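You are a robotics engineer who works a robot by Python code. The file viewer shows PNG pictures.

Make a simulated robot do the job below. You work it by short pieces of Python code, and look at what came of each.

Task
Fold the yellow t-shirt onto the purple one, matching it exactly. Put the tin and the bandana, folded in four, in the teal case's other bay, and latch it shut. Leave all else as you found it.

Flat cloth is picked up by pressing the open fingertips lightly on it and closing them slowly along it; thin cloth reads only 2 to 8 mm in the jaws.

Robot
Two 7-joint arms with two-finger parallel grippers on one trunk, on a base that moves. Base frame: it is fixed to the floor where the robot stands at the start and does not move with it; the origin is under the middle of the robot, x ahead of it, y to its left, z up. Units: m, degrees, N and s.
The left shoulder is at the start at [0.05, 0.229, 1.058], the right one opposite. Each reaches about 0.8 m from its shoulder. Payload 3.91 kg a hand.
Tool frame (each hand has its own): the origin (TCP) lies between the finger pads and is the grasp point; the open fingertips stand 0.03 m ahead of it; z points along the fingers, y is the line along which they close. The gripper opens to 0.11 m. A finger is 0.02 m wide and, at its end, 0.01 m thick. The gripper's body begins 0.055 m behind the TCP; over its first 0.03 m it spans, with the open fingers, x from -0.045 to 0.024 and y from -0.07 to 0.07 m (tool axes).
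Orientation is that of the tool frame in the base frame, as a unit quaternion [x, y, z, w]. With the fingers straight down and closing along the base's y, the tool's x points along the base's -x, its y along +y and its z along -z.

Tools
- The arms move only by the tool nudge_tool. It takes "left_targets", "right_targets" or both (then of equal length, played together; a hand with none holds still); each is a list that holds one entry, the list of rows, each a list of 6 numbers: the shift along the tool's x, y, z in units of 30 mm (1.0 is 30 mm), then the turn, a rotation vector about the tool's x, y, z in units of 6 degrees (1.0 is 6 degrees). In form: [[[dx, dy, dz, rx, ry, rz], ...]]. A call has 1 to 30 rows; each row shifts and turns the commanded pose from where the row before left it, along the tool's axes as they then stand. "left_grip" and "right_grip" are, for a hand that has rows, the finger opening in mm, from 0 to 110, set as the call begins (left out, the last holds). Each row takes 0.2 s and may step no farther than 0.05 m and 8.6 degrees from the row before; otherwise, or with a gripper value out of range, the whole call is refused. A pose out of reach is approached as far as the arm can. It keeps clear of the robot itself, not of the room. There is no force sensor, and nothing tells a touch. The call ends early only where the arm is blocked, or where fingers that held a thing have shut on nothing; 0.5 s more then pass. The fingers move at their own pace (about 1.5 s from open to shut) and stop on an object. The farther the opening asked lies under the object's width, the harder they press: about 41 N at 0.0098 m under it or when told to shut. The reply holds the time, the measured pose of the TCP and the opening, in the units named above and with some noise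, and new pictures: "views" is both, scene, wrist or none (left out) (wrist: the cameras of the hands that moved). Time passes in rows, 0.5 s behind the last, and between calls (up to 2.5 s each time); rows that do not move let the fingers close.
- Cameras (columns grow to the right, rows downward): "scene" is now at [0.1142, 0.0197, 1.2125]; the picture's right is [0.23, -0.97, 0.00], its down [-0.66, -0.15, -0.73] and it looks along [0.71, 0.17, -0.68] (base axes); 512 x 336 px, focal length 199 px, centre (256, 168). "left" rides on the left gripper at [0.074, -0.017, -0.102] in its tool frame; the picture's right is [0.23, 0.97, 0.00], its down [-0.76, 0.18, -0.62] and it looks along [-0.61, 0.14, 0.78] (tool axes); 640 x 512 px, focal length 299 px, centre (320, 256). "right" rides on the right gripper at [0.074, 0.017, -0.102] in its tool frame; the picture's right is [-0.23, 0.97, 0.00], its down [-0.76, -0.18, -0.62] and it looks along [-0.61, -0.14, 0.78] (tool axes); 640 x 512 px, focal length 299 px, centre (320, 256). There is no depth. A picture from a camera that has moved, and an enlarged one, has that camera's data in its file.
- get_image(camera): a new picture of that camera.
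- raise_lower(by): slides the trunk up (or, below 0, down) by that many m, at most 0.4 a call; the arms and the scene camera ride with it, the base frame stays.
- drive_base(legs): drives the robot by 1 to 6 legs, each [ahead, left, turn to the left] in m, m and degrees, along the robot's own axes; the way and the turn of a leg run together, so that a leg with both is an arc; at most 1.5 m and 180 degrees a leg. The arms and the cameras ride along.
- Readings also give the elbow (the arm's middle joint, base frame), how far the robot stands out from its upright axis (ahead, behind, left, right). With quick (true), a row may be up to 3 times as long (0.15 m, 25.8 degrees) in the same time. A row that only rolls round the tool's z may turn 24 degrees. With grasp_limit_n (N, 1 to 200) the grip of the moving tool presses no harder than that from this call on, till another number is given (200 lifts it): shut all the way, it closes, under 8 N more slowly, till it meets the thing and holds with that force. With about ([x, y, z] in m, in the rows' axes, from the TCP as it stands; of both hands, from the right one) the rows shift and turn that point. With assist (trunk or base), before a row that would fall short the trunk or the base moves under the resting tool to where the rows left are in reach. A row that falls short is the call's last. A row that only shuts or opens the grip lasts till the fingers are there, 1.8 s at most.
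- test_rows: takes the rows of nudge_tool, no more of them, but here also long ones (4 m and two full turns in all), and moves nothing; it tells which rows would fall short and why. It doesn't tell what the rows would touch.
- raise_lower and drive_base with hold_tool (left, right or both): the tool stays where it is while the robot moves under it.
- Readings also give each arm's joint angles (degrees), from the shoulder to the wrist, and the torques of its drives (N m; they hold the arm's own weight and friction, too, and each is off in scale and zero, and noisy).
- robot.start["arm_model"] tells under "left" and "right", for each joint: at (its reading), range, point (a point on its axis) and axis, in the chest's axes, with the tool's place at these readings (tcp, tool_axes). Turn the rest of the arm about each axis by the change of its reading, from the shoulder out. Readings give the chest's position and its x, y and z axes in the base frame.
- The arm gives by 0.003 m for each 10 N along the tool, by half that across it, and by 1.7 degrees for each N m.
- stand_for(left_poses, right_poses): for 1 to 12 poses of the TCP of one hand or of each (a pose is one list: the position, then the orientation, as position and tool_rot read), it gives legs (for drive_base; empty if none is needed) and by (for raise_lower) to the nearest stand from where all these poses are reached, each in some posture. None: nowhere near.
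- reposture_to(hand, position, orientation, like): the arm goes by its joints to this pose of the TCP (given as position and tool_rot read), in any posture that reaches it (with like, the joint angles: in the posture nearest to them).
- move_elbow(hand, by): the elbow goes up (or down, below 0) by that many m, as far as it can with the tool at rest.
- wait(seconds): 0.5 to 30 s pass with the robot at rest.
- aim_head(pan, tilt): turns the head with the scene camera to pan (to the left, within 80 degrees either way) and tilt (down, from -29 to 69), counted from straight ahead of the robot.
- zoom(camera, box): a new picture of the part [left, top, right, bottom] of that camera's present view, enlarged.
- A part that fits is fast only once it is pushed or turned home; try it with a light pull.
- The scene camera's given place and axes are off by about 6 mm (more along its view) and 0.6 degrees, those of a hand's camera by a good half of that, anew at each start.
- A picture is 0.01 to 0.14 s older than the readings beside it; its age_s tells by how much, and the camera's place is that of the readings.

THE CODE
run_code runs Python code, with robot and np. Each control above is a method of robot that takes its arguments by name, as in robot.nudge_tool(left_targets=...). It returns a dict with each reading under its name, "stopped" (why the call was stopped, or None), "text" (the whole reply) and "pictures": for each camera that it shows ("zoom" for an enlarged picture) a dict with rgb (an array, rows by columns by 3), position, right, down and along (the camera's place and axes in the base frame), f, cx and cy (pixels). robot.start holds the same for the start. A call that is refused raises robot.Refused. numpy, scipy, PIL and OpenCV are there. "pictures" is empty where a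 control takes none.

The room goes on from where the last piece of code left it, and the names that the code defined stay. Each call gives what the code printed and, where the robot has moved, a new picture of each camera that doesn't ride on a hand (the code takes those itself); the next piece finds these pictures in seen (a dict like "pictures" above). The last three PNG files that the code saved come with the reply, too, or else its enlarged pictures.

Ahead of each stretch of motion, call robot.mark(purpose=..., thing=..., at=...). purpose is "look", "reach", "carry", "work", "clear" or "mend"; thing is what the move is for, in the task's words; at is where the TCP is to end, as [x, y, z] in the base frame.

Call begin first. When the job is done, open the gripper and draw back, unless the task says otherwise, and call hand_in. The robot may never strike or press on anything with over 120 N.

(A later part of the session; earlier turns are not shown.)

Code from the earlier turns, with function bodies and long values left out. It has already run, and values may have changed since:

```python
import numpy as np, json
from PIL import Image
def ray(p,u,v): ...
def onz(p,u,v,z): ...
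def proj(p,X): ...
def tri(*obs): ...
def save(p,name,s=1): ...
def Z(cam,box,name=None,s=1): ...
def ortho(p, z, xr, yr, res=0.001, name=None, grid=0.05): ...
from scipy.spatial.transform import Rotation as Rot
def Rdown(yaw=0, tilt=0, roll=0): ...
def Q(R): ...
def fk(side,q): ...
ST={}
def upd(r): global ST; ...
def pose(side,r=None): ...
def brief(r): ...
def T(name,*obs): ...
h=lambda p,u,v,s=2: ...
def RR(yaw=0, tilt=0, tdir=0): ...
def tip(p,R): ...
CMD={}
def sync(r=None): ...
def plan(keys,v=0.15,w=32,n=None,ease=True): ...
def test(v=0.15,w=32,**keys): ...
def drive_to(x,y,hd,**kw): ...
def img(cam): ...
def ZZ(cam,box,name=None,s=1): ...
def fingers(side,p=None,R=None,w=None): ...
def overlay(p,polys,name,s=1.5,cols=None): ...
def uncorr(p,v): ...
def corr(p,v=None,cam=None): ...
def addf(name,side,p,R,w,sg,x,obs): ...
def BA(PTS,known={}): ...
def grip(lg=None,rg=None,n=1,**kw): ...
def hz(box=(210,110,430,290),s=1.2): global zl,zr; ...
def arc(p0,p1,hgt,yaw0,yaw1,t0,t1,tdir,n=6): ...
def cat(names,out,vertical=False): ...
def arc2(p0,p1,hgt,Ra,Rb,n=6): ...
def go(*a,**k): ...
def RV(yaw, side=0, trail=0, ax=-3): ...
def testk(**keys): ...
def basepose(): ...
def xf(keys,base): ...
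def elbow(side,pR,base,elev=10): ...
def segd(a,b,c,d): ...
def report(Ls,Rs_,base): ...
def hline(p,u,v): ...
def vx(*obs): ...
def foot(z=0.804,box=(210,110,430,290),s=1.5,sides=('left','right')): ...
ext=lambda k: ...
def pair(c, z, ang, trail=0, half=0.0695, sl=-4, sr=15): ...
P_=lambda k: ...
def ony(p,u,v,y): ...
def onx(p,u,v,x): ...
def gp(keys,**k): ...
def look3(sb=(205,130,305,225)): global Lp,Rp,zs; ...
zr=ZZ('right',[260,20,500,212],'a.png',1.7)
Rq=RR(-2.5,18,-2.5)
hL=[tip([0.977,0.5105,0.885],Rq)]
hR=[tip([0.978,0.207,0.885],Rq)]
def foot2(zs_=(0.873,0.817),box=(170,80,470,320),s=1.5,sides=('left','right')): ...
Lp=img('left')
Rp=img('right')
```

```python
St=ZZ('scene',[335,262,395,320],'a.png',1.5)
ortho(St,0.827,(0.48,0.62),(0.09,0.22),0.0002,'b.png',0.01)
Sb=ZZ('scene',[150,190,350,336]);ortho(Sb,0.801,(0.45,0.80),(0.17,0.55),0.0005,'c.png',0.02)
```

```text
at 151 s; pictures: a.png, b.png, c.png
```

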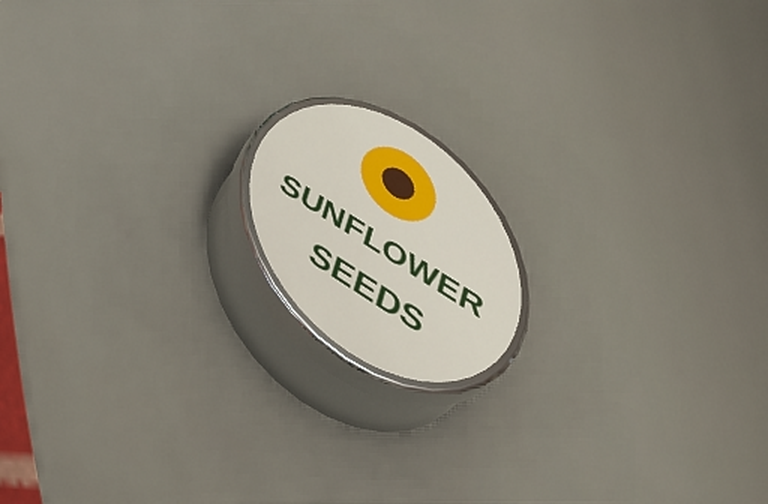

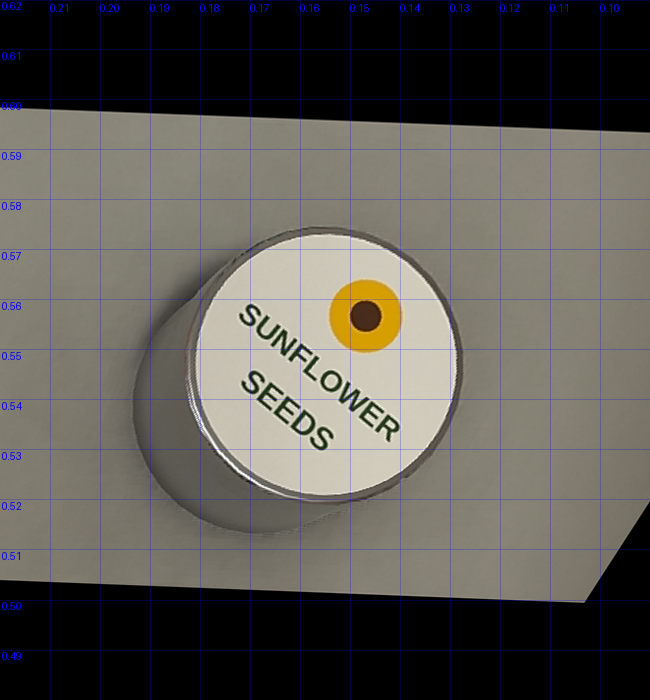

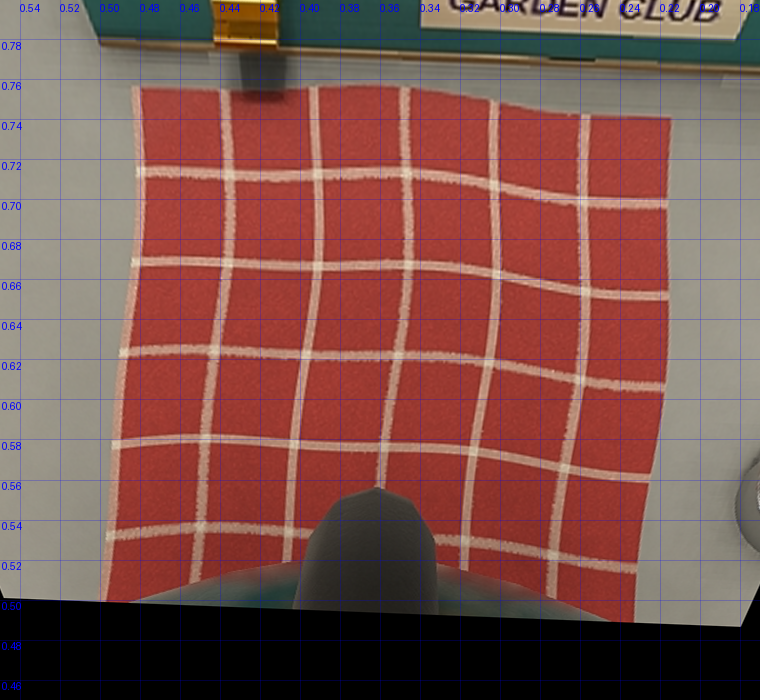

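```python
robot.mark(purpose='reach',thing='tin',at=[0.547,0.155,0.835])
Rv=RR(-2.5)
kR=[tip([0.68,0.175,0.935],Rv),tip([0.56,0.156,0.895],Rv),tip([0.547,0.155,0.85],Rv)]
testk(right=kR+[tip([0.547,0.155,0.805],Rv),tip([0.547,0.155,0.90],Rv),tip([0.812,0.135,0.90],Rv),tip([0.812,0.135,0.81],Rv)])
r=go(right=kR,rg=80,v=0.2)
foot2((0.825,0.805),sides=('right',))
```

```text
right hand would fall short: row 3, 4, 5 (row 3: joint 4 at its end (1 is at the shoulder); short by 0.044 m and 0.0 degrees; another posture of the arm reaches the last pose; with assist the robot looks for a place from which the rows are in reach)
right tip [0.56   0.1562 0.8916] err mm [13.   1.2 41.6] deg [ 0.  0. -0.] w 0.0794 elb [0.4841, -0.1319, 1.1459] 
   q [117.2, 59.5, -108.0, 143.9, -77.3, 82.6, -98.5] tau [7.27, -2.38, 2.99, -1.76, 0.2, 0.04, -0.26]
t 153.5 chest [0.298, 0.3624, 1.0724]
!! fell short right ['right hand out of reach, approached as far as the arm can: row 10 (row 10: joint 4 at its end (1 is at the shoulder); short by 0.024 m and 0.0 degrees)']
at 153 s; pictures: scene, a.png
```

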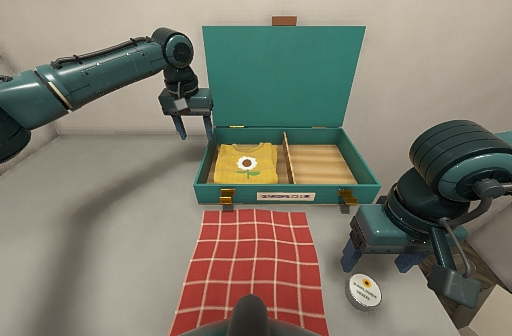

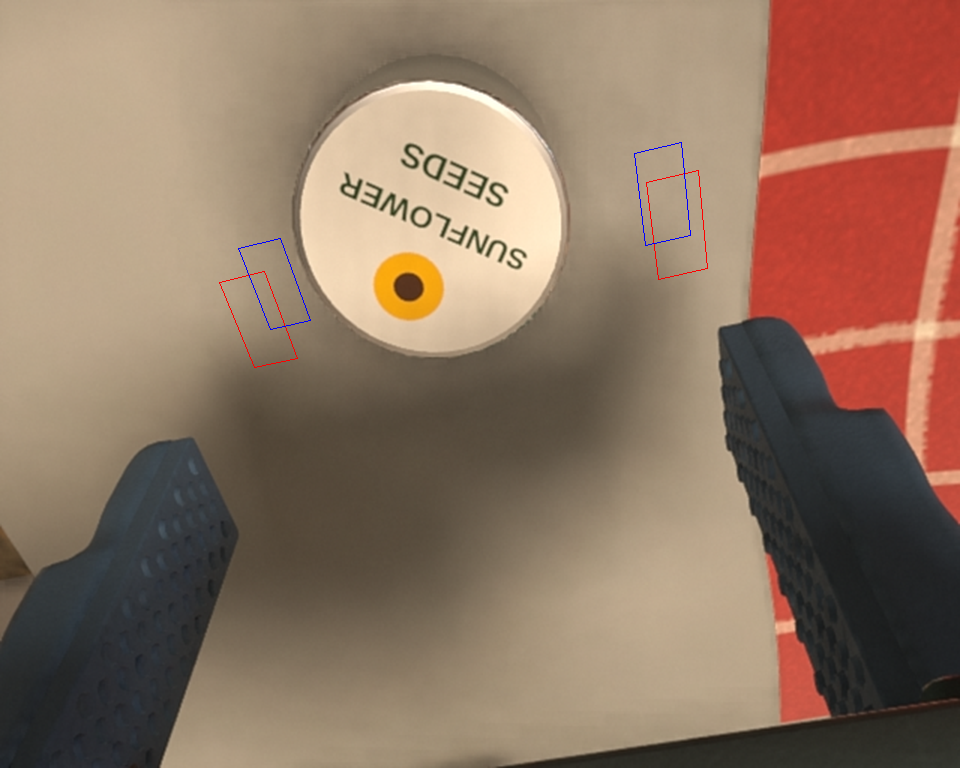

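```python
c=T('tin dot',h(zr,408,287,1.5),h(St,398,183,1.5));ct=onz(zr,431/1.5,219/1.5,c[2]);print(ct)
Rt_=RR(-2.5,-9,-2.5)
kR=[tip([ct[0]+0.002,ct[1],0.855],Rt_),tip([ct[0]-0.002,ct[1],0.806],Rt_)]
car=[tip([0.56,0.155,0.87],Rt_),tip([0.68,0.145,0.905],Rt_),tip([0.80,0.135,0.90],Rt_),tip([0.810,0.135,0.812],Rt_)]
def okk(**keys):
    rows={}
    for s in keys:
        K=[CMD[s]]+list(keys[s]);rw=[]
        for (p0,Ra),(p1,Rb_) in zip(K[:-1],K[1:]):
            rw.append([float(x) for x in np.r_[Ra.T@(p1-p0)/0.03,np.degrees(Rot.from_matrix(Ra.T@Rb_).as_rotvec())/6]])
        rows[s+'_targets']=[rw]
    t=robot.test_rows(**rows)['text'];print(t);assert 'every row is in reach' in t
okk(right=kR+car)
r=go(right=kR,v=0.1)
robot.mark(purpose='carry',thing='tin into the other bay',at=[0.815,0.135,0.84])
r=grip(rg=0,grasp_limit_n=18)
zr=ZZ('right',[170,80,470,320],'a.png',1.2)
```

```text
tin dot [0.5594 0.1443 0.8224] [0.0009 0.0009]
[0.54800476 0.15314166 0.82235848]
every row is in reach
STOPPED stopped in row 5 (right hand): the arm was blocked; the commanded pose is now the measured one
right tip [0.5498 0.1464 0.8253] err mm [0. 0. 0.] deg [0. 0. 0.] w 0.0796 elb [0.5151, -0.119, 1.121] 
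   q [107.2, 54.8, -115.9, 139.6, -84.7, 80.8, -98.9] tau [7.54, -0.43, 2.74, 0.26, 0.3, -0.52, -0.26]
t 155.6 chest [0.2979, 0.3626, 1.0722]
right tip [0.5504 0.146  0.8274] err mm [ 0.6 -0.6  2.1] w 0.0 tau [7.73, -0.9, 2.9, -0.2, 0.24, 0.05, -0.2]
t 160.1
at 160 s; pictures: scene, a.png
```

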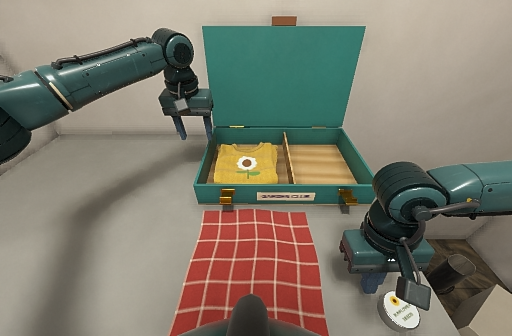

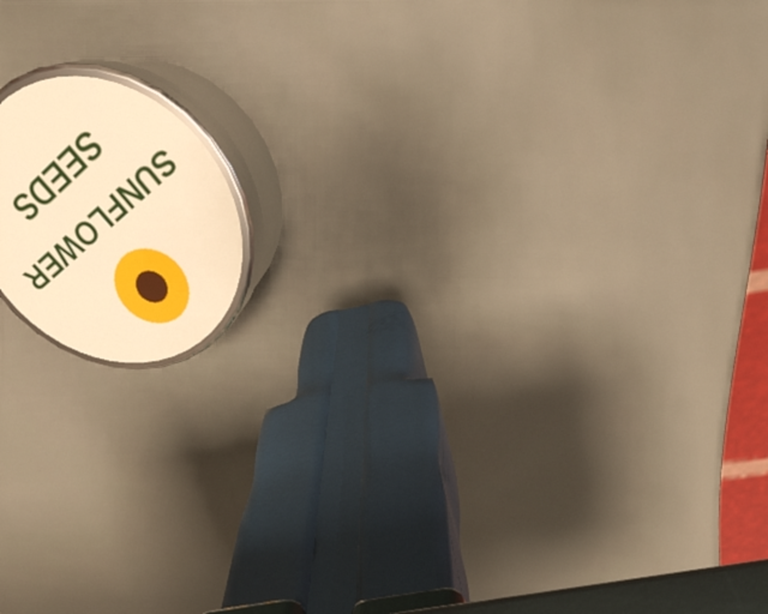

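```python
print(ST['text'])
sync()
Rp=img('right');save(Rp,'a.png',1.3)
St=ZZ('scene',[365,275,435,336],'b.png',1.3)
ortho(Rp,0.8224,(0.47,0.60),(0.04,0.17),0.0002,'c.png',0.01)
```

```text
time_s: 160.1
left_position: [0.894, 0.4999, 0.9688]
left_tool_rot: [0.023, 0.997, -0.001, 0.072]
left_gripper_width: 0.0605
left_joint angles: [96.9, 26.8, -85.7, 69.6, 87.5, -93.1, 42.5]
left_joint torques: [13.72, 0.31, 6.43, -0.52, -0.03, 0.07, -0.01]
left_elbow: [0.6461, 0.699, 1.1081]
right_position: [0.5549, 0.148, 0.857]
right_tool_rot: [0.02, 0.996, -0.035, -0.075]
right_gripper_width: 0.0
right_joint angles: [107.3, 55.5, -115.5, 139.5, -84.2, 80.8, -99.6]
right_joint torques: [7.73, -0.9, 2.9, -0.2, 0.24, 0.05, -0.2]
right_elbow: [0.5122, -0.1208, 1.1212]
right joints allow a turn about the tool's z of: [270.0, -70.0]
trunk travel left (down, up): [-0.293, 0.21]
robot x, y, heading: [0.2995, 0.3612, -2.5]
stands out: [0.63, 0.3, 0.41, 0.54]
chest position: [0.298, 0.3624, 1.0723]
chest axes: [[0.9991, -0.043, 0.0], [0.043, 0.9991, 0.0], [0.0, 0.0, 1.0]]
head pan, tilt: [0.1, 40.1]
at 160 s; pictures: a.png, b.png, c.png
```

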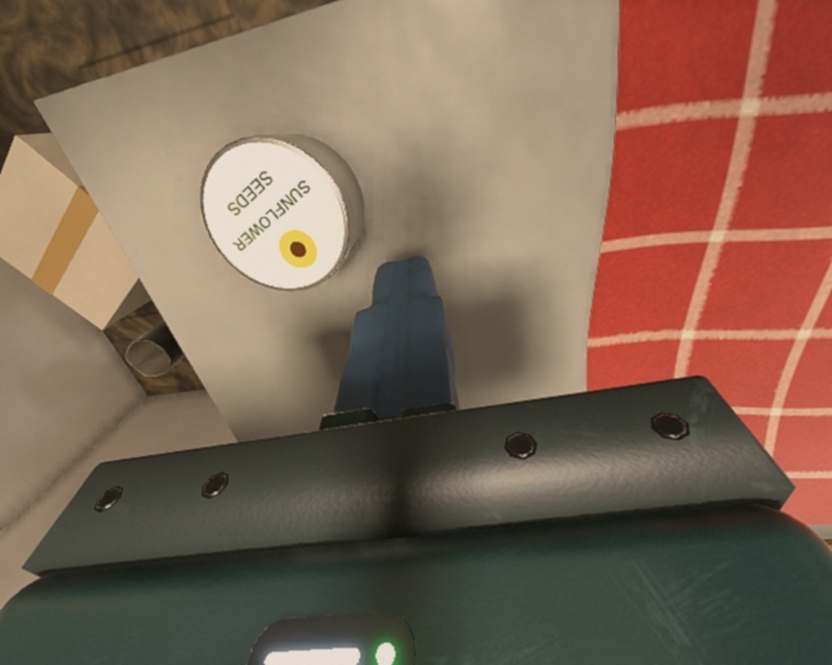

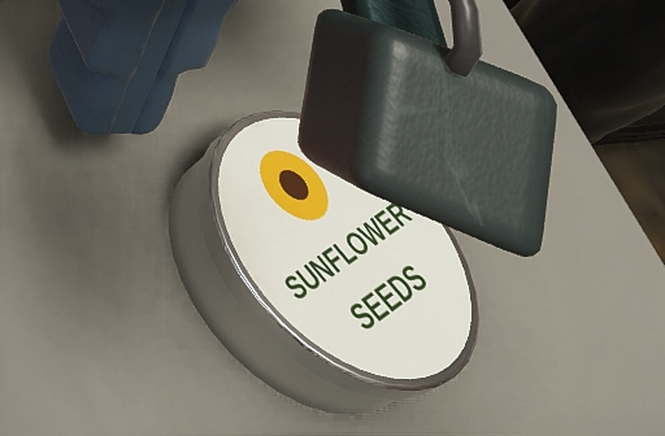

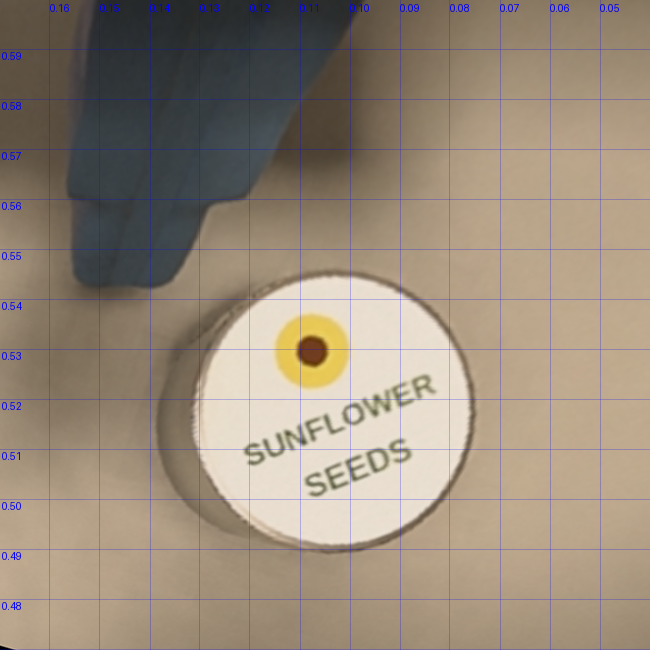

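```python
robot.mark(purpose='mend',thing='tin',at=[0.525,0.103,0.836])
Rt_=RR(-2.5,-16,-2.5)
kR=[tip([0.548,0.14,0.848],RR(-2.5,-12,-2.5)),tip([0.525,0.103,0.85],Rt_)]
okk(right=kR+[tip([0.5155,0.103,0.807],Rt_),tip([0.54,0.105,0.87],Rt_),tip([0.68,0.125,0.905],Rt_),tip([0.80,0.135,0.90],Rt_),tip([0.810,0.135,0.812],Rt_)])
r=go(right=kR,rg=84,v=0.07,grasp_limit_n=200)
foot2((0.8224,0.806),sides=('right',))
```

```text
every row is in reach
right tip [0.5244 0.1036 0.8492] err mm [-0.8  0.4 -0.7] deg [ 0.3 -0.2 -0.3] w 0.0845 elb [0.4388, -0.1599, 1.1042] 
   q [109.6, 71.1, -114.0, 139.6, -75.3, 87.7, -113.9] tau [6.57, -1.79, 2.87, -0.4, 0.34, 0.16, -0.22]
t 161.5 chest [0.2979, 0.3623, 1.0723]
at 161 s; pictures: scene, a.png
```

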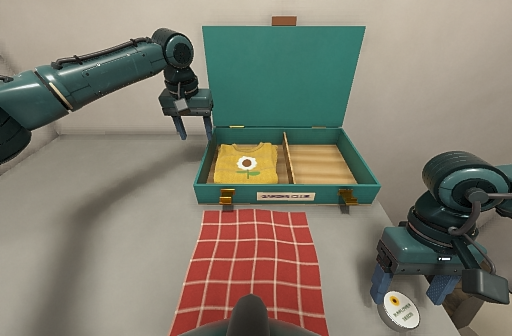

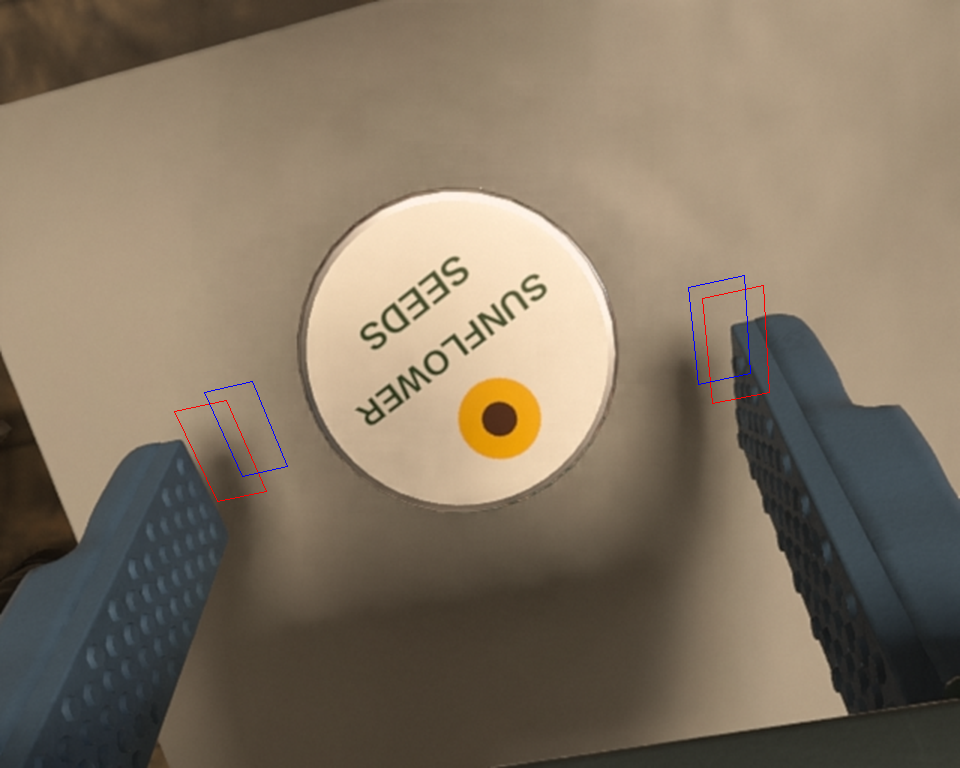

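```python
ct=onz(zr,458/1.5,350/1.5,0.8224);print(ct)
r=go(right=[tip([ct[0]-0.002,ct[1],0.8075],Rt_)],v=0.06)
if not r['stopped'] and np.linalg.norm(pose('right')[0]-CMD['right'][0])<0.004:
    robot.mark(purpose='carry',thing='tin into the other bay',at=[0.82,0.135,0.84])
    r=grip(rg=0,grasp_limit_n=18)
zr=ZZ('right',[170,80,470,320],'a.png',1.2)
```

```text
[0.51497489 0.1041009  0.8224    ]
right tip [0.5121 0.1037 0.8066] err mm [-1.  -0.5 -0.8] deg [ 0.2 -0.2 -0.3] w 0.0845 elb [0.4421, -0.16, 1.093] 
   q [104.2, 70.9, -119.7, 140.8, -84.8, 81.8, -112.7] tau [5.9, -0.61, 2.62, 0.95, 0.36, 0.04, -0.2]
t 162.6 chest [0.2978, 0.3624, 1.074]
right tip [0.5129 0.1044 0.8068] err mm [-0.2  0.2 -0.6] w 0.0541 tau [5.96, -1.44, 2.59, 0.75, 0.3, 0.1, -0.19]
t 164.8
at 165 s; pictures: scene, a.png
```

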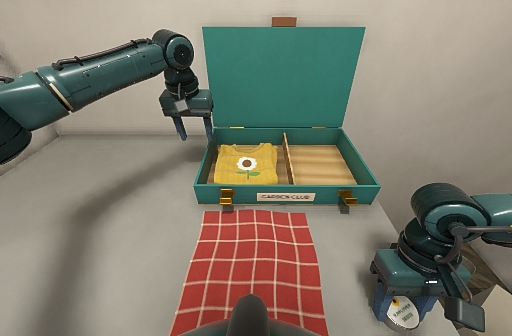

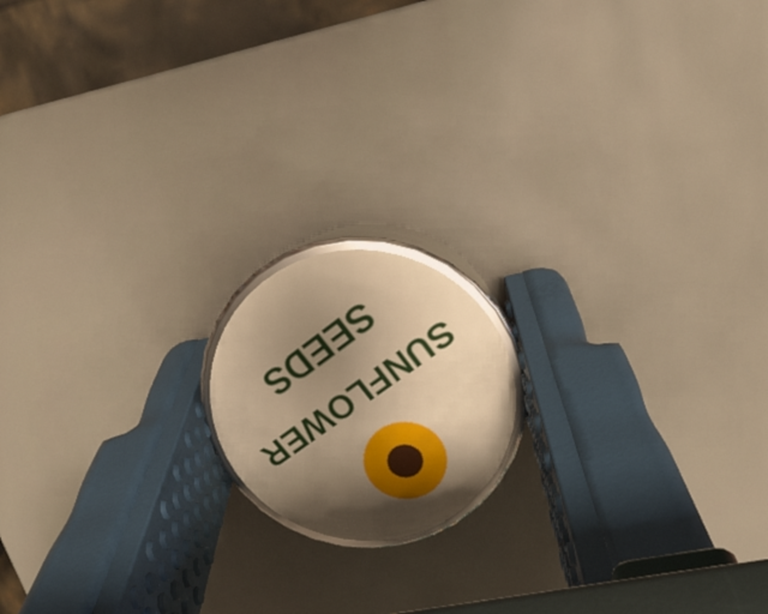

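```python
kR=[tip([0.53,0.106,0.86],Rt_),tip([0.66,0.12,0.905],Rt_),tip([0.785,0.134,0.905],Rt_),tip([0.810,0.136,0.885],Rt_),tip([0.810,0.136,0.83],Rt_)]
okk(right=kR)
r=go(right=kR,v=0.18)
r=go(right=[tip([0.810,0.136,0.8135],Rt_)],v=0.03)
Rp=img('right');save(Rp,'a.png',1.3)
```

```text
every row is in reach
right tip [0.8095 0.1349 0.8303] err mm [-0.6 -1.1  0.4] deg [-0.  -0.1 -0.3] w 0.0541 elb [0.612, -0.0111, 1.1009] 
   q [97.0, 28.4, -109.5, 66.2, -68.4, 90.9, -145.2] tau [15.83, 0.58, 3.79, -1.2, 0.23, 0.15, -0.16]
t 167.7 chest [0.2978, 0.3624, 1.0735]
right tip [0.8097 0.1351 0.8135] err mm [-0.3 -0.9 -0. ] deg [-0.  -0.  -0.3] w 0.0541 elb [0.6143, -0.01, 1.0919] 
   q [95.2, 28.1, -109.8, 65.5, -69.2, 89.4, -145.5] tau [15.47, 0.48, 3.86, -1.44, 0.25, 0.16, -0.24]
t 168.6 chest [0.2979, 0.3624, 1.0735]
at 169 s; pictures: scene, a.png
```

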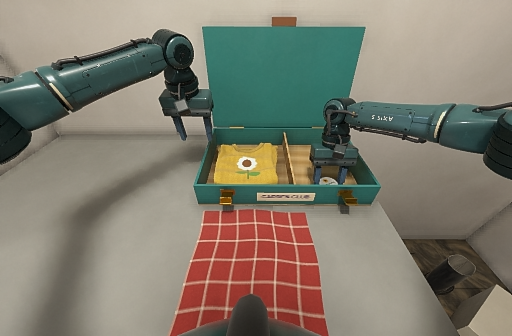

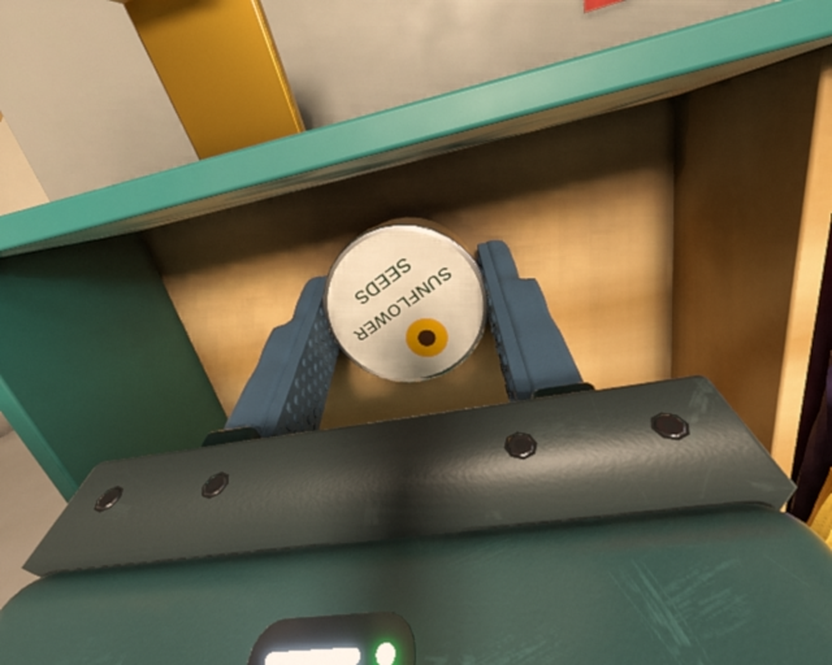

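```python
r=go(right=[tip([0.810,0.136,0.8095],Rt_)],n=1)
print('floor corners',onz(Rp,140/1.3,233/1.3,0.805),onz(Rp,673/1.3,98/1.3,0.805))
```

```text
right tip [0.8098 0.1352 0.8132] err mm [-0.3 -0.9  3.8] deg [ 0.2 -0.1 -0.3] w 0.0541 elb [0.6143, -0.01, 1.0919] 
   q [95.0, 28.0, -109.7, 65.3, -69.2, 89.3, -145.7] tau [11.28, -0.57, 2.32, -1.35, -0.1, -0.43, -0.22]
t 169.1 chest [0.2972, 0.3625, 1.0736]
floor corners [0.76577348 0.03678414 0.805     ] [0.77421963 0.23470989 0.805     ]
at 169 s; pictures: scene
```

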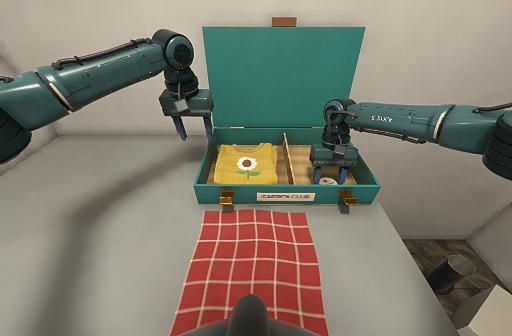

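```python
robot.mark(purpose='clear',thing='tin',at=[0.78,0.16,0.95])
r=go(right=[tip([0.810,0.136,0.8125],Rt_)],n=1,post=1,rg=74,grasp_limit_n=200,quiet=True)
r=go(right=[tip([0.815,0.136,0.89],Rt_),tip([0.76,0.20,0.925],RR(-2.5,-8,-2.5))],v=0.15)
Rp=img('right');save(Rp,'a.png',1.0)
RF=RR(-3,7,-3);RN=RR(-3,0,-3)
b1L=[tip([0.743,0.345,0.84],RF),tip([0.743,0.345,0.80],RF),tip([0.743,0.36,0.96],RF),tip([0.74,0.22,0.82],RF)]
b1R=[tip([0.497,0.36,0.84],RN),tip([0.497,0.36,0.80],RN),tip([0.497,0.375,0.96],RN),tip([0.494,0.235,0.82],RN)]
for base in[(0.20,0.26,-2.5),(0.22,0.24,-2.5),(0.18,0.24,-2.5)]:
    print(base);testk(left=xf(b1L,base),right=xf(b1R,base));report(b1L,b1R,base)
```

```text
right tip [0.76   0.1986 0.9256] err mm [-0.1 -1.4  0.6] deg [ 0.  -0.2 -0.3] w 0.0741 elb [0.5901, -0.027, 1.1612] 
   q [110.0, 31.8, -105.8, 89.3, -66.6, 90.0, -125.5] tau [13.02, 0.02, 4.86, -2.07, 0.31, 0.16, -0.25]
t 171.4 chest [0.2979, 0.3622, 1.0723]
(0.2, 0.26, -2.5)
every row is in reach
  Lelb [0.55  0.595 1.091] D 0.477 0.419 gap 0.175
  Lelb [0.552 0.593 1.071] D 0.479 0.421 gap 0.176
  Lelb [0.535 0.599 1.151] D 0.488 0.448 gap 0.166
  Lelb [0.57  0.483 1.075] D 0.526 0.328 gap 0.186
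(0.22, 0.24, -2.5)
every row is in reach
  Lelb [0.559 0.6   1.094] D 0.453 0.424 gap 0.180
  Lelb [0.561 0.598 1.073] D 0.454 0.425 gap 0.181
  Lelb [0.542 0.605 1.153] D 0.465 0.453 gap 0.170
  Lelb [0.589 0.492 1.079] D 0.498 0.326 gap 0.194
(0.18, 0.24, -2.5)
every row is in reach
  Lelb [0.528 0.579 1.09 ] D 0.491 0.447 gap 0.163
  Lelb [0.53  0.577 1.069] D 0.493 0.449 gap 0.164
  Lelb [0.514 0.582 1.149] D 0.502 0.475 gap 0.152
  Lelb [0.55  0.472 1.074] D 0.533 0.356 gap 0.177
at 171 s; pictures: scene, a.png
```

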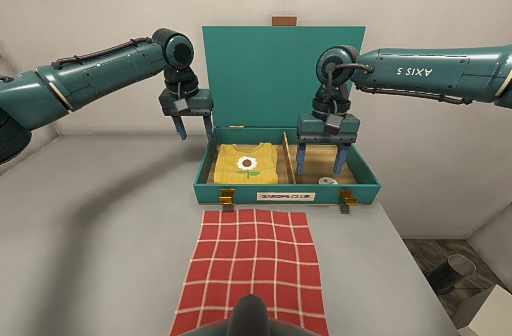

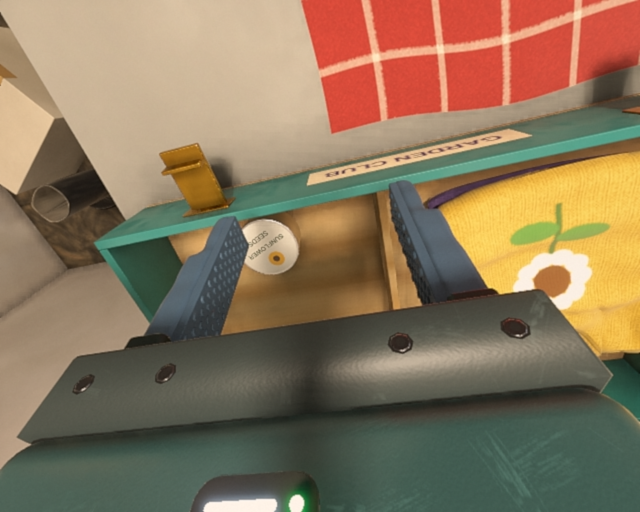

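```python
robot.mark(purpose='reach',thing='bandana',at=[0.742,0.355,0.831])
drive_to(0.22,0.25,-2.5)
Sb=ZZ('scene',[100,150,330,301]);ortho(Sb,0.801,(0.45,0.80),(0.17,0.55),0.0005,'c.png',0.02)
RF=RR(-4,6,-4);RN=RR(-4,0,-4)
kL=[tip([0.75,0.36,0.915],RF),tip([0.741,0.355,0.835],RF)];kR=[tip([0.53,0.29,0.89],RN),tip([0.499,0.372,0.835],RN)]
okk(left=kL,right=kR)
r=go(left=kL,right=kR,lg=44,rg=44,v=0.18)
foot(0.802)
```

```text
t 173.1 stopped None base [0.2211, 0.2504, -2.4] chest [0.2209, 0.2504, 1.0725]
  left [0.8173 0.3876 0.9686] z [ 0.144 -0.005 -0.99 ] y [0.046 0.999 0.001] w 0.0605 elb [0.5689, 0.5858, 1.1081] q [96.9, 26.8, -85.7, 69.6, 87.5, -93.1, 42.5]
  right [0.6869 0.0868 0.9552] z [-0.14   0.009 -0.99 ] y [0.046 0.999 0.003] w 0.0741 elb [0.5131, -0.139, 1.161] q [109.9, 31.8, -105.7, 89.2, -66.5, 90.1, -125.6]
every row is in reach
left tip [0.7416 0.3552 0.8358] err mm [0.4 0.1 0.8] deg [ 0.2 -0.3 -0. ] w 0.0444 elb [0.5591, 0.6121, 1.0571] 
   q [86.7, 32.0, -88.7, 91.6, 81.8, -86.5, 58.2] tau [12.51, 0.71, 7.0, -0.35, 0.05, -0.04, -0.03]
right tip [0.4991 0.3719 0.8341] err mm [ 0.  -0.2 -0.9] deg [ 0.1 -0.1 -0. ] w 0.0442 elb [0.549, 0.0939, 1.1589] 
   q [107.9, -12.9, -105.7, 99.1, -74.8, 68.5, -71.8] tau [10.21, 3.75, 4.25, -1.57, 0.11, -0.03, -0.22]
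t 176.3 chest [0.2206, 0.2495, 1.0726]
at 176 s; pictures: scene, c.png, a.png, b.png
```

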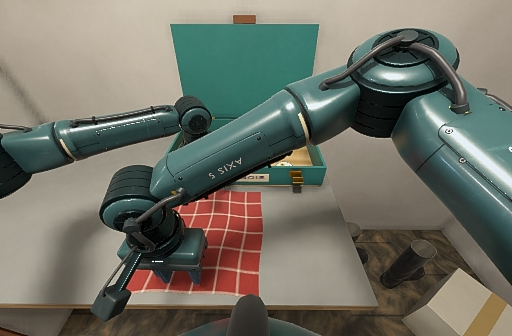

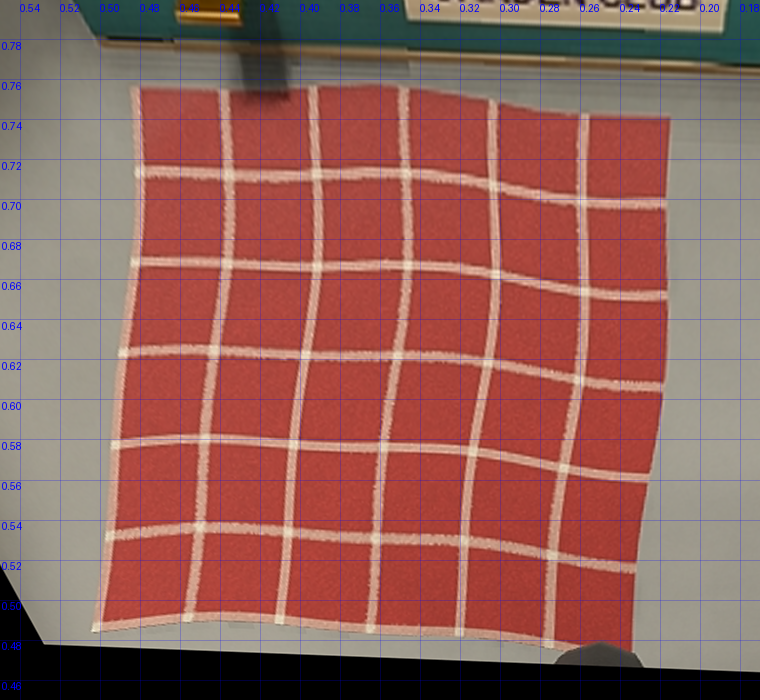

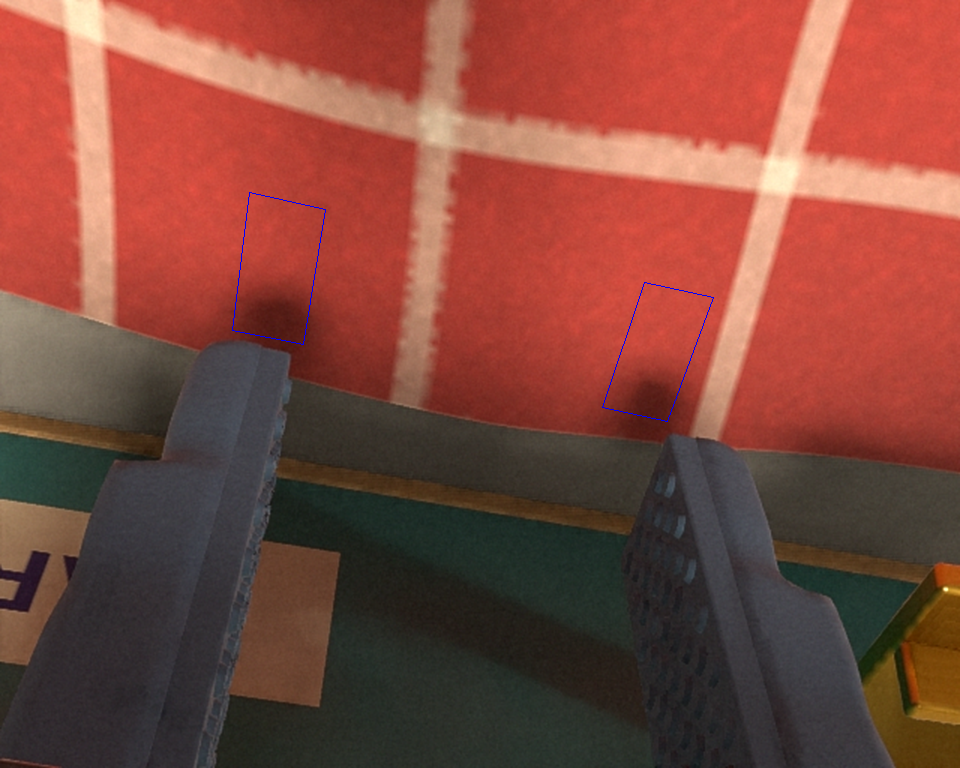

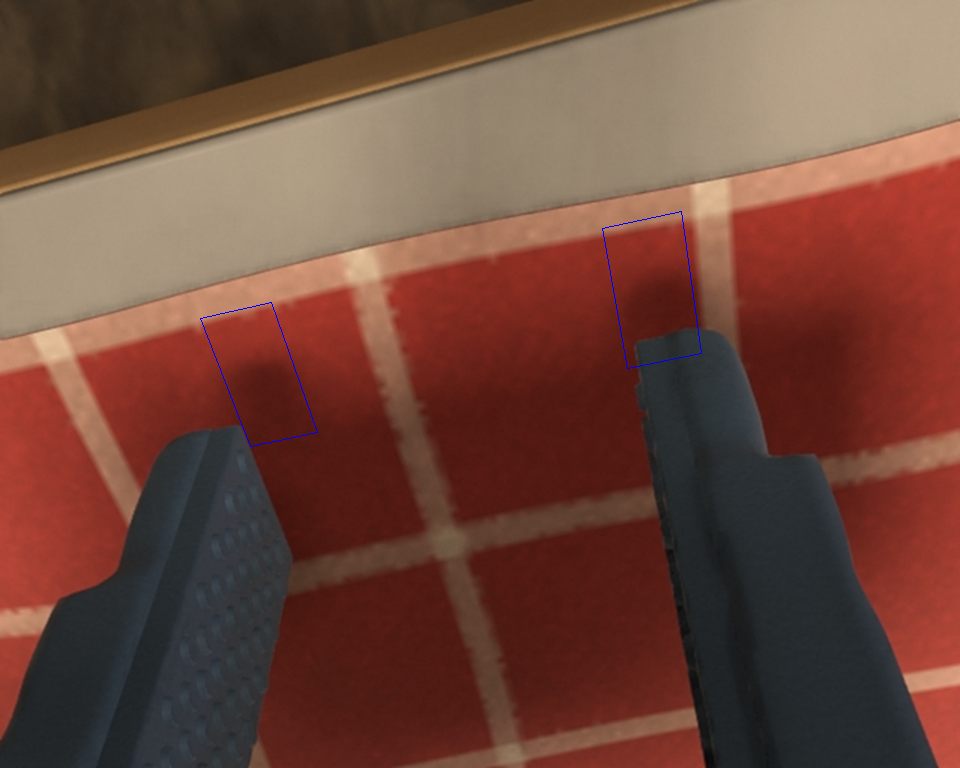

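```python
r=go(left=[tip([0.741,0.357,0.7998],RF)],right=[tip([0.499,0.370,0.7998],RN)],v=0.05)
```

```text
left tip [0.7415 0.3569 0.8035] err mm [ 0.2 -0.2  3.7] deg [ 0.2 -0.4 -0.1] w 0.0444 elb [0.558, 0.612, 1.0451] 
   q [84.1, 32.1, -91.1, 91.0, 79.4, -82.7, 58.1] tau [9.48, 0.48, 5.35, 0.23, -0.16, 0.29, 0.06]
right tip [0.4995 0.3696 0.8031] err mm [ 0.4 -0.5  3.3] deg [ 0.2 -0.2 -0. ] w 0.0442 elb [0.5521, 0.099, 1.1432] 
   q [104.9, -14.0, -109.5, 98.8, -78.3, 65.4, -70.8] tau [7.56, 2.0, 1.69, -0.48, 0.1, -0.35, -0.16]
t 177.4 chest [0.2197, 0.2495, 1.0738]
at 177 s; pictures: scene
```

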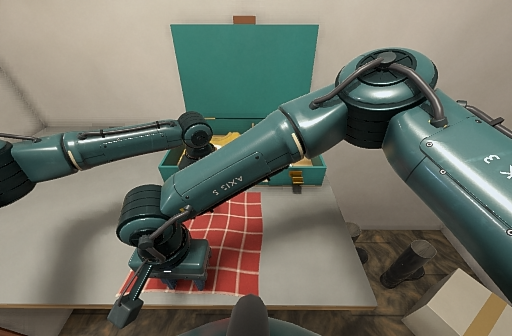

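```python
robot.mark(purpose='work',thing='fold the bandana in half',at=[0.735,0.225,0.845])
r=go(left=[tip([0.741,0.357,0.8005],RF)],right=[tip([0.499,0.370,0.8007],RN)],n=1,post=8,lg=0,rg=0,grasp_limit_n=7.5)
hz()
```

```text
left tip [0.7414 0.3567 0.8035] err mm [ 0.2 -0.3  3. ] deg [ 0.1 -0.3 -0. ] w 0.0114 elb [0.5581, 0.6118, 1.0441] 
   q [84.0, 32.1, -90.9, 91.1, 79.5, -82.7, 58.1] tau [10.38, 0.64, 5.55, -0.14, -0.04, -0.01, -0.01]
right tip [0.4998 0.3691 0.8031] err mm [ 0.6 -1.   2.4] deg [ 0.1 -0.3 -0.1] w 0.0022 elb [0.5522, 0.0991, 1.1441] 
   q [105.0, -13.9, -109.4, 99.0, -78.3, 65.5, -70.5] tau [7.95, 1.69, 2.46, -1.11, 0.03, -0.45, -0.2]
t 182.2 chest [0.2201, 0.2496, 1.0734]
at 182 s; pictures: scene, a.png, b.png
```

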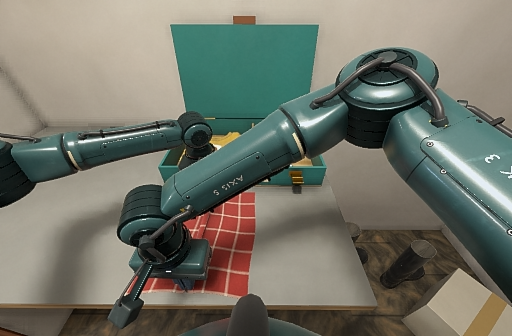

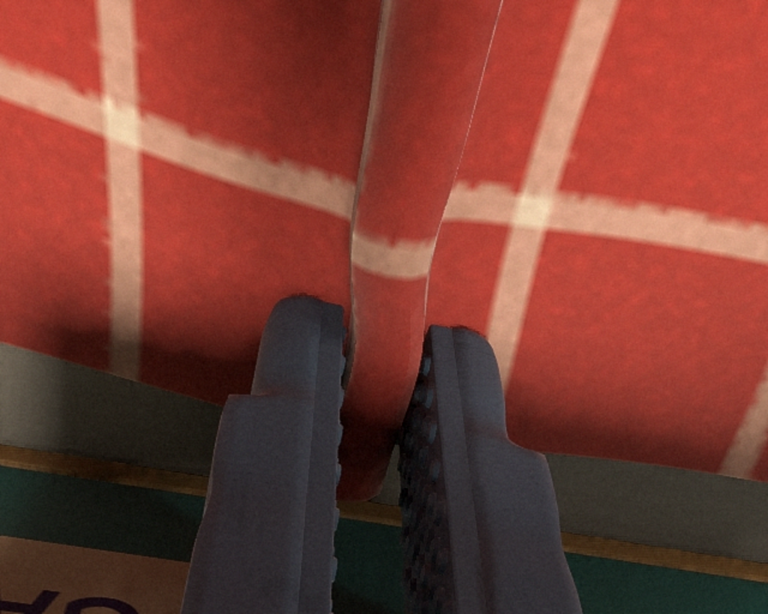

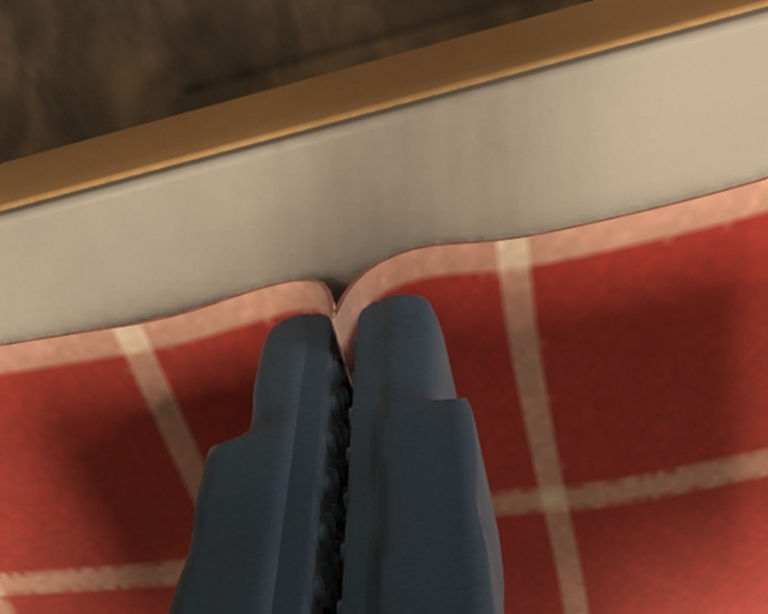

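```python
kL=[tip([0.741,0.357,0.83],RF),tip([0.739,0.372,0.935],RF)];kR=[tip([0.499,0.370,0.83],RN),tip([0.496,0.387,0.935],RN)]
okk(left=kL,right=kR)
r=go(left=kL,right=kR,lg=0,rg=0,pre=3,v=0.09,grasp_limit_n=25)
Lp=img('left');Rp=img('right');Image.fromarray(np.hstack([Lp['rgb'],Rp['rgb']])).save('a.png')
zs=ZZ('scene',[110,150,290,300],'c.png',2)
```

```text
every row is in reach
left tip [0.7391 0.3718 0.9352] err mm [ 0.  -0.2  0.2] deg [-0.  -0.1 -0. ] w 0.0106 elb [0.5534, 0.6209, 1.103] 
   q [96.1, 33.9, -83.9, 91.3, 90.2, -96.0, 55.9] tau [12.13, 0.48, 6.55, -0.46, -0.13, 0.15, 0.04]
right tip [0.4958 0.3869 0.9346] err mm [-0.1 -0.2 -0.4] deg [ 0.1  0.1 -0.1] w 0.002 elb [0.5329, 0.0921, 1.2023] 
   q [116.0, -12.2, -94.0, 94.3, -64.9, 79.1, -75.3] tau [9.02, 4.21, 4.34, -2.43, 0.21, -0.07, -0.19]
t 185.5 chest [0.2204, 0.2496, 1.0726]
at 186 s; pictures: scene, a.png, c.png
```

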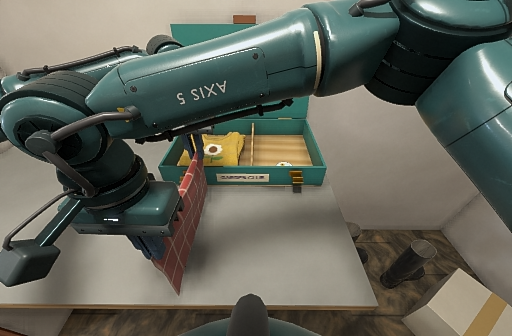

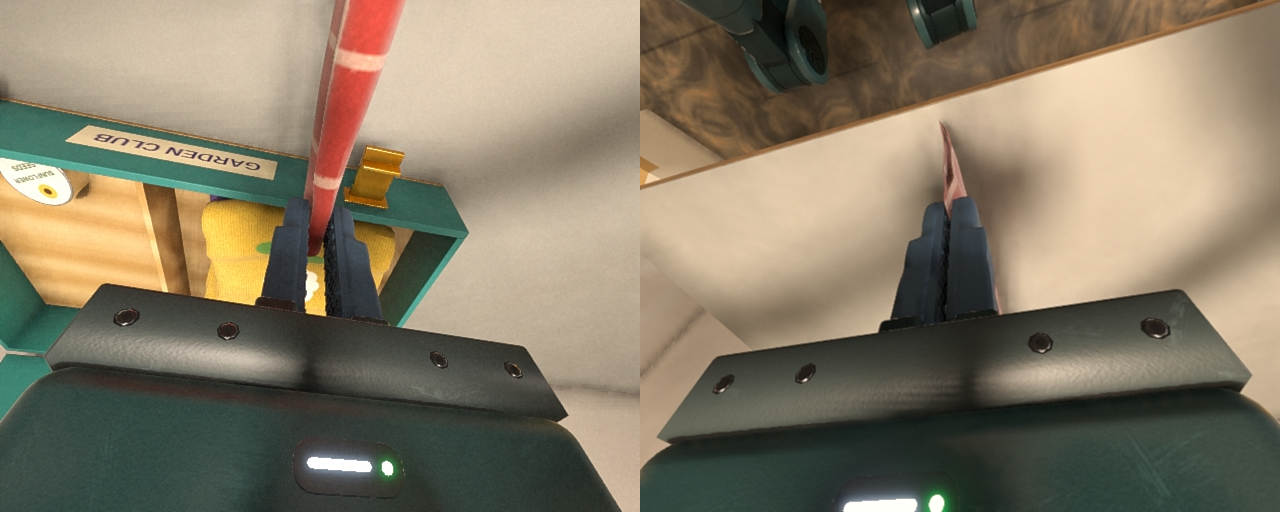

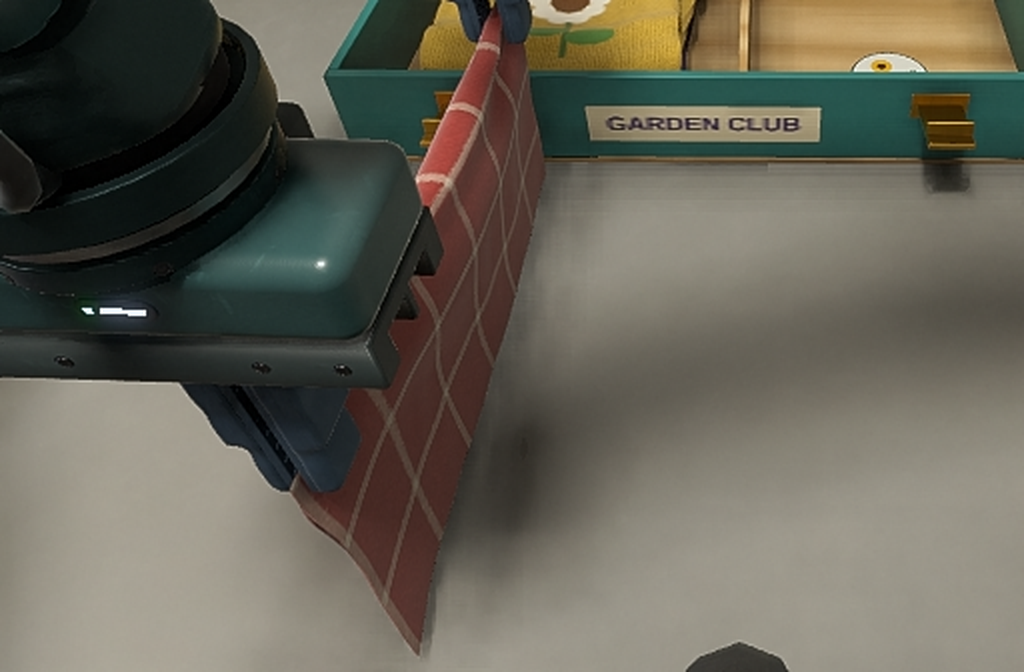

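```python
ks=[(-0.008,0.918,0),(-0.036,0.902,3),(-0.078,0.864,7),(-0.117,0.829,12),(-0.138,0.815,14)]
kL=[tip([0.739+0.06*dy,0.372+dy,z],RV(-4,6,tr,-4)) for dy,z,tr in ks]
kR=[tip([0.496+0.06*dy,0.387+dy,z],RV(-4,0,tr*1.6,-4)) for dy,z,tr in ks]
okk(left=kL,right=kR)
r=go(left=kL,right=kR,v=0.08)
Lp=img('left');Rp=img('right');Image.fromarray(np.hstack([Lp['rgb'],Rp['rgb']])).save('a.png')
zs=ZZ('scene',[150,160,350,310],'c.png',2)
```

```text
every row is in reach
left tip [0.7305 0.2339 0.8148] err mm [-0.4 -0.1 -0.2] deg [-0.  -0.4  0.2] w 0.0103 elb [0.59, 0.4599, 1.059] 
   q [87.9, 3.1, -95.6, 72.3, 78.6, -94.5, 67.4] tau [13.62, 0.69, 6.26, -0.34, -0.19, -0.16, 0.0]
right tip [0.4877 0.2485 0.8141] err mm [-0.  -0.6 -0.9] deg [ 0.1  0.  -0.2] w 0.002 elb [0.538, -0.108, 1.1301] 
   q [103.3, 25.1, -114.6, 135.0, -105.0, 47.4, -64.5] tau [9.02, 0.62, 3.33, 0.51, -0.05, -0.52, -0.15]
t 189.0 chest [0.2205, 0.2495, 1.072]
at 189 s; pictures: scene, a.png, c.png
```

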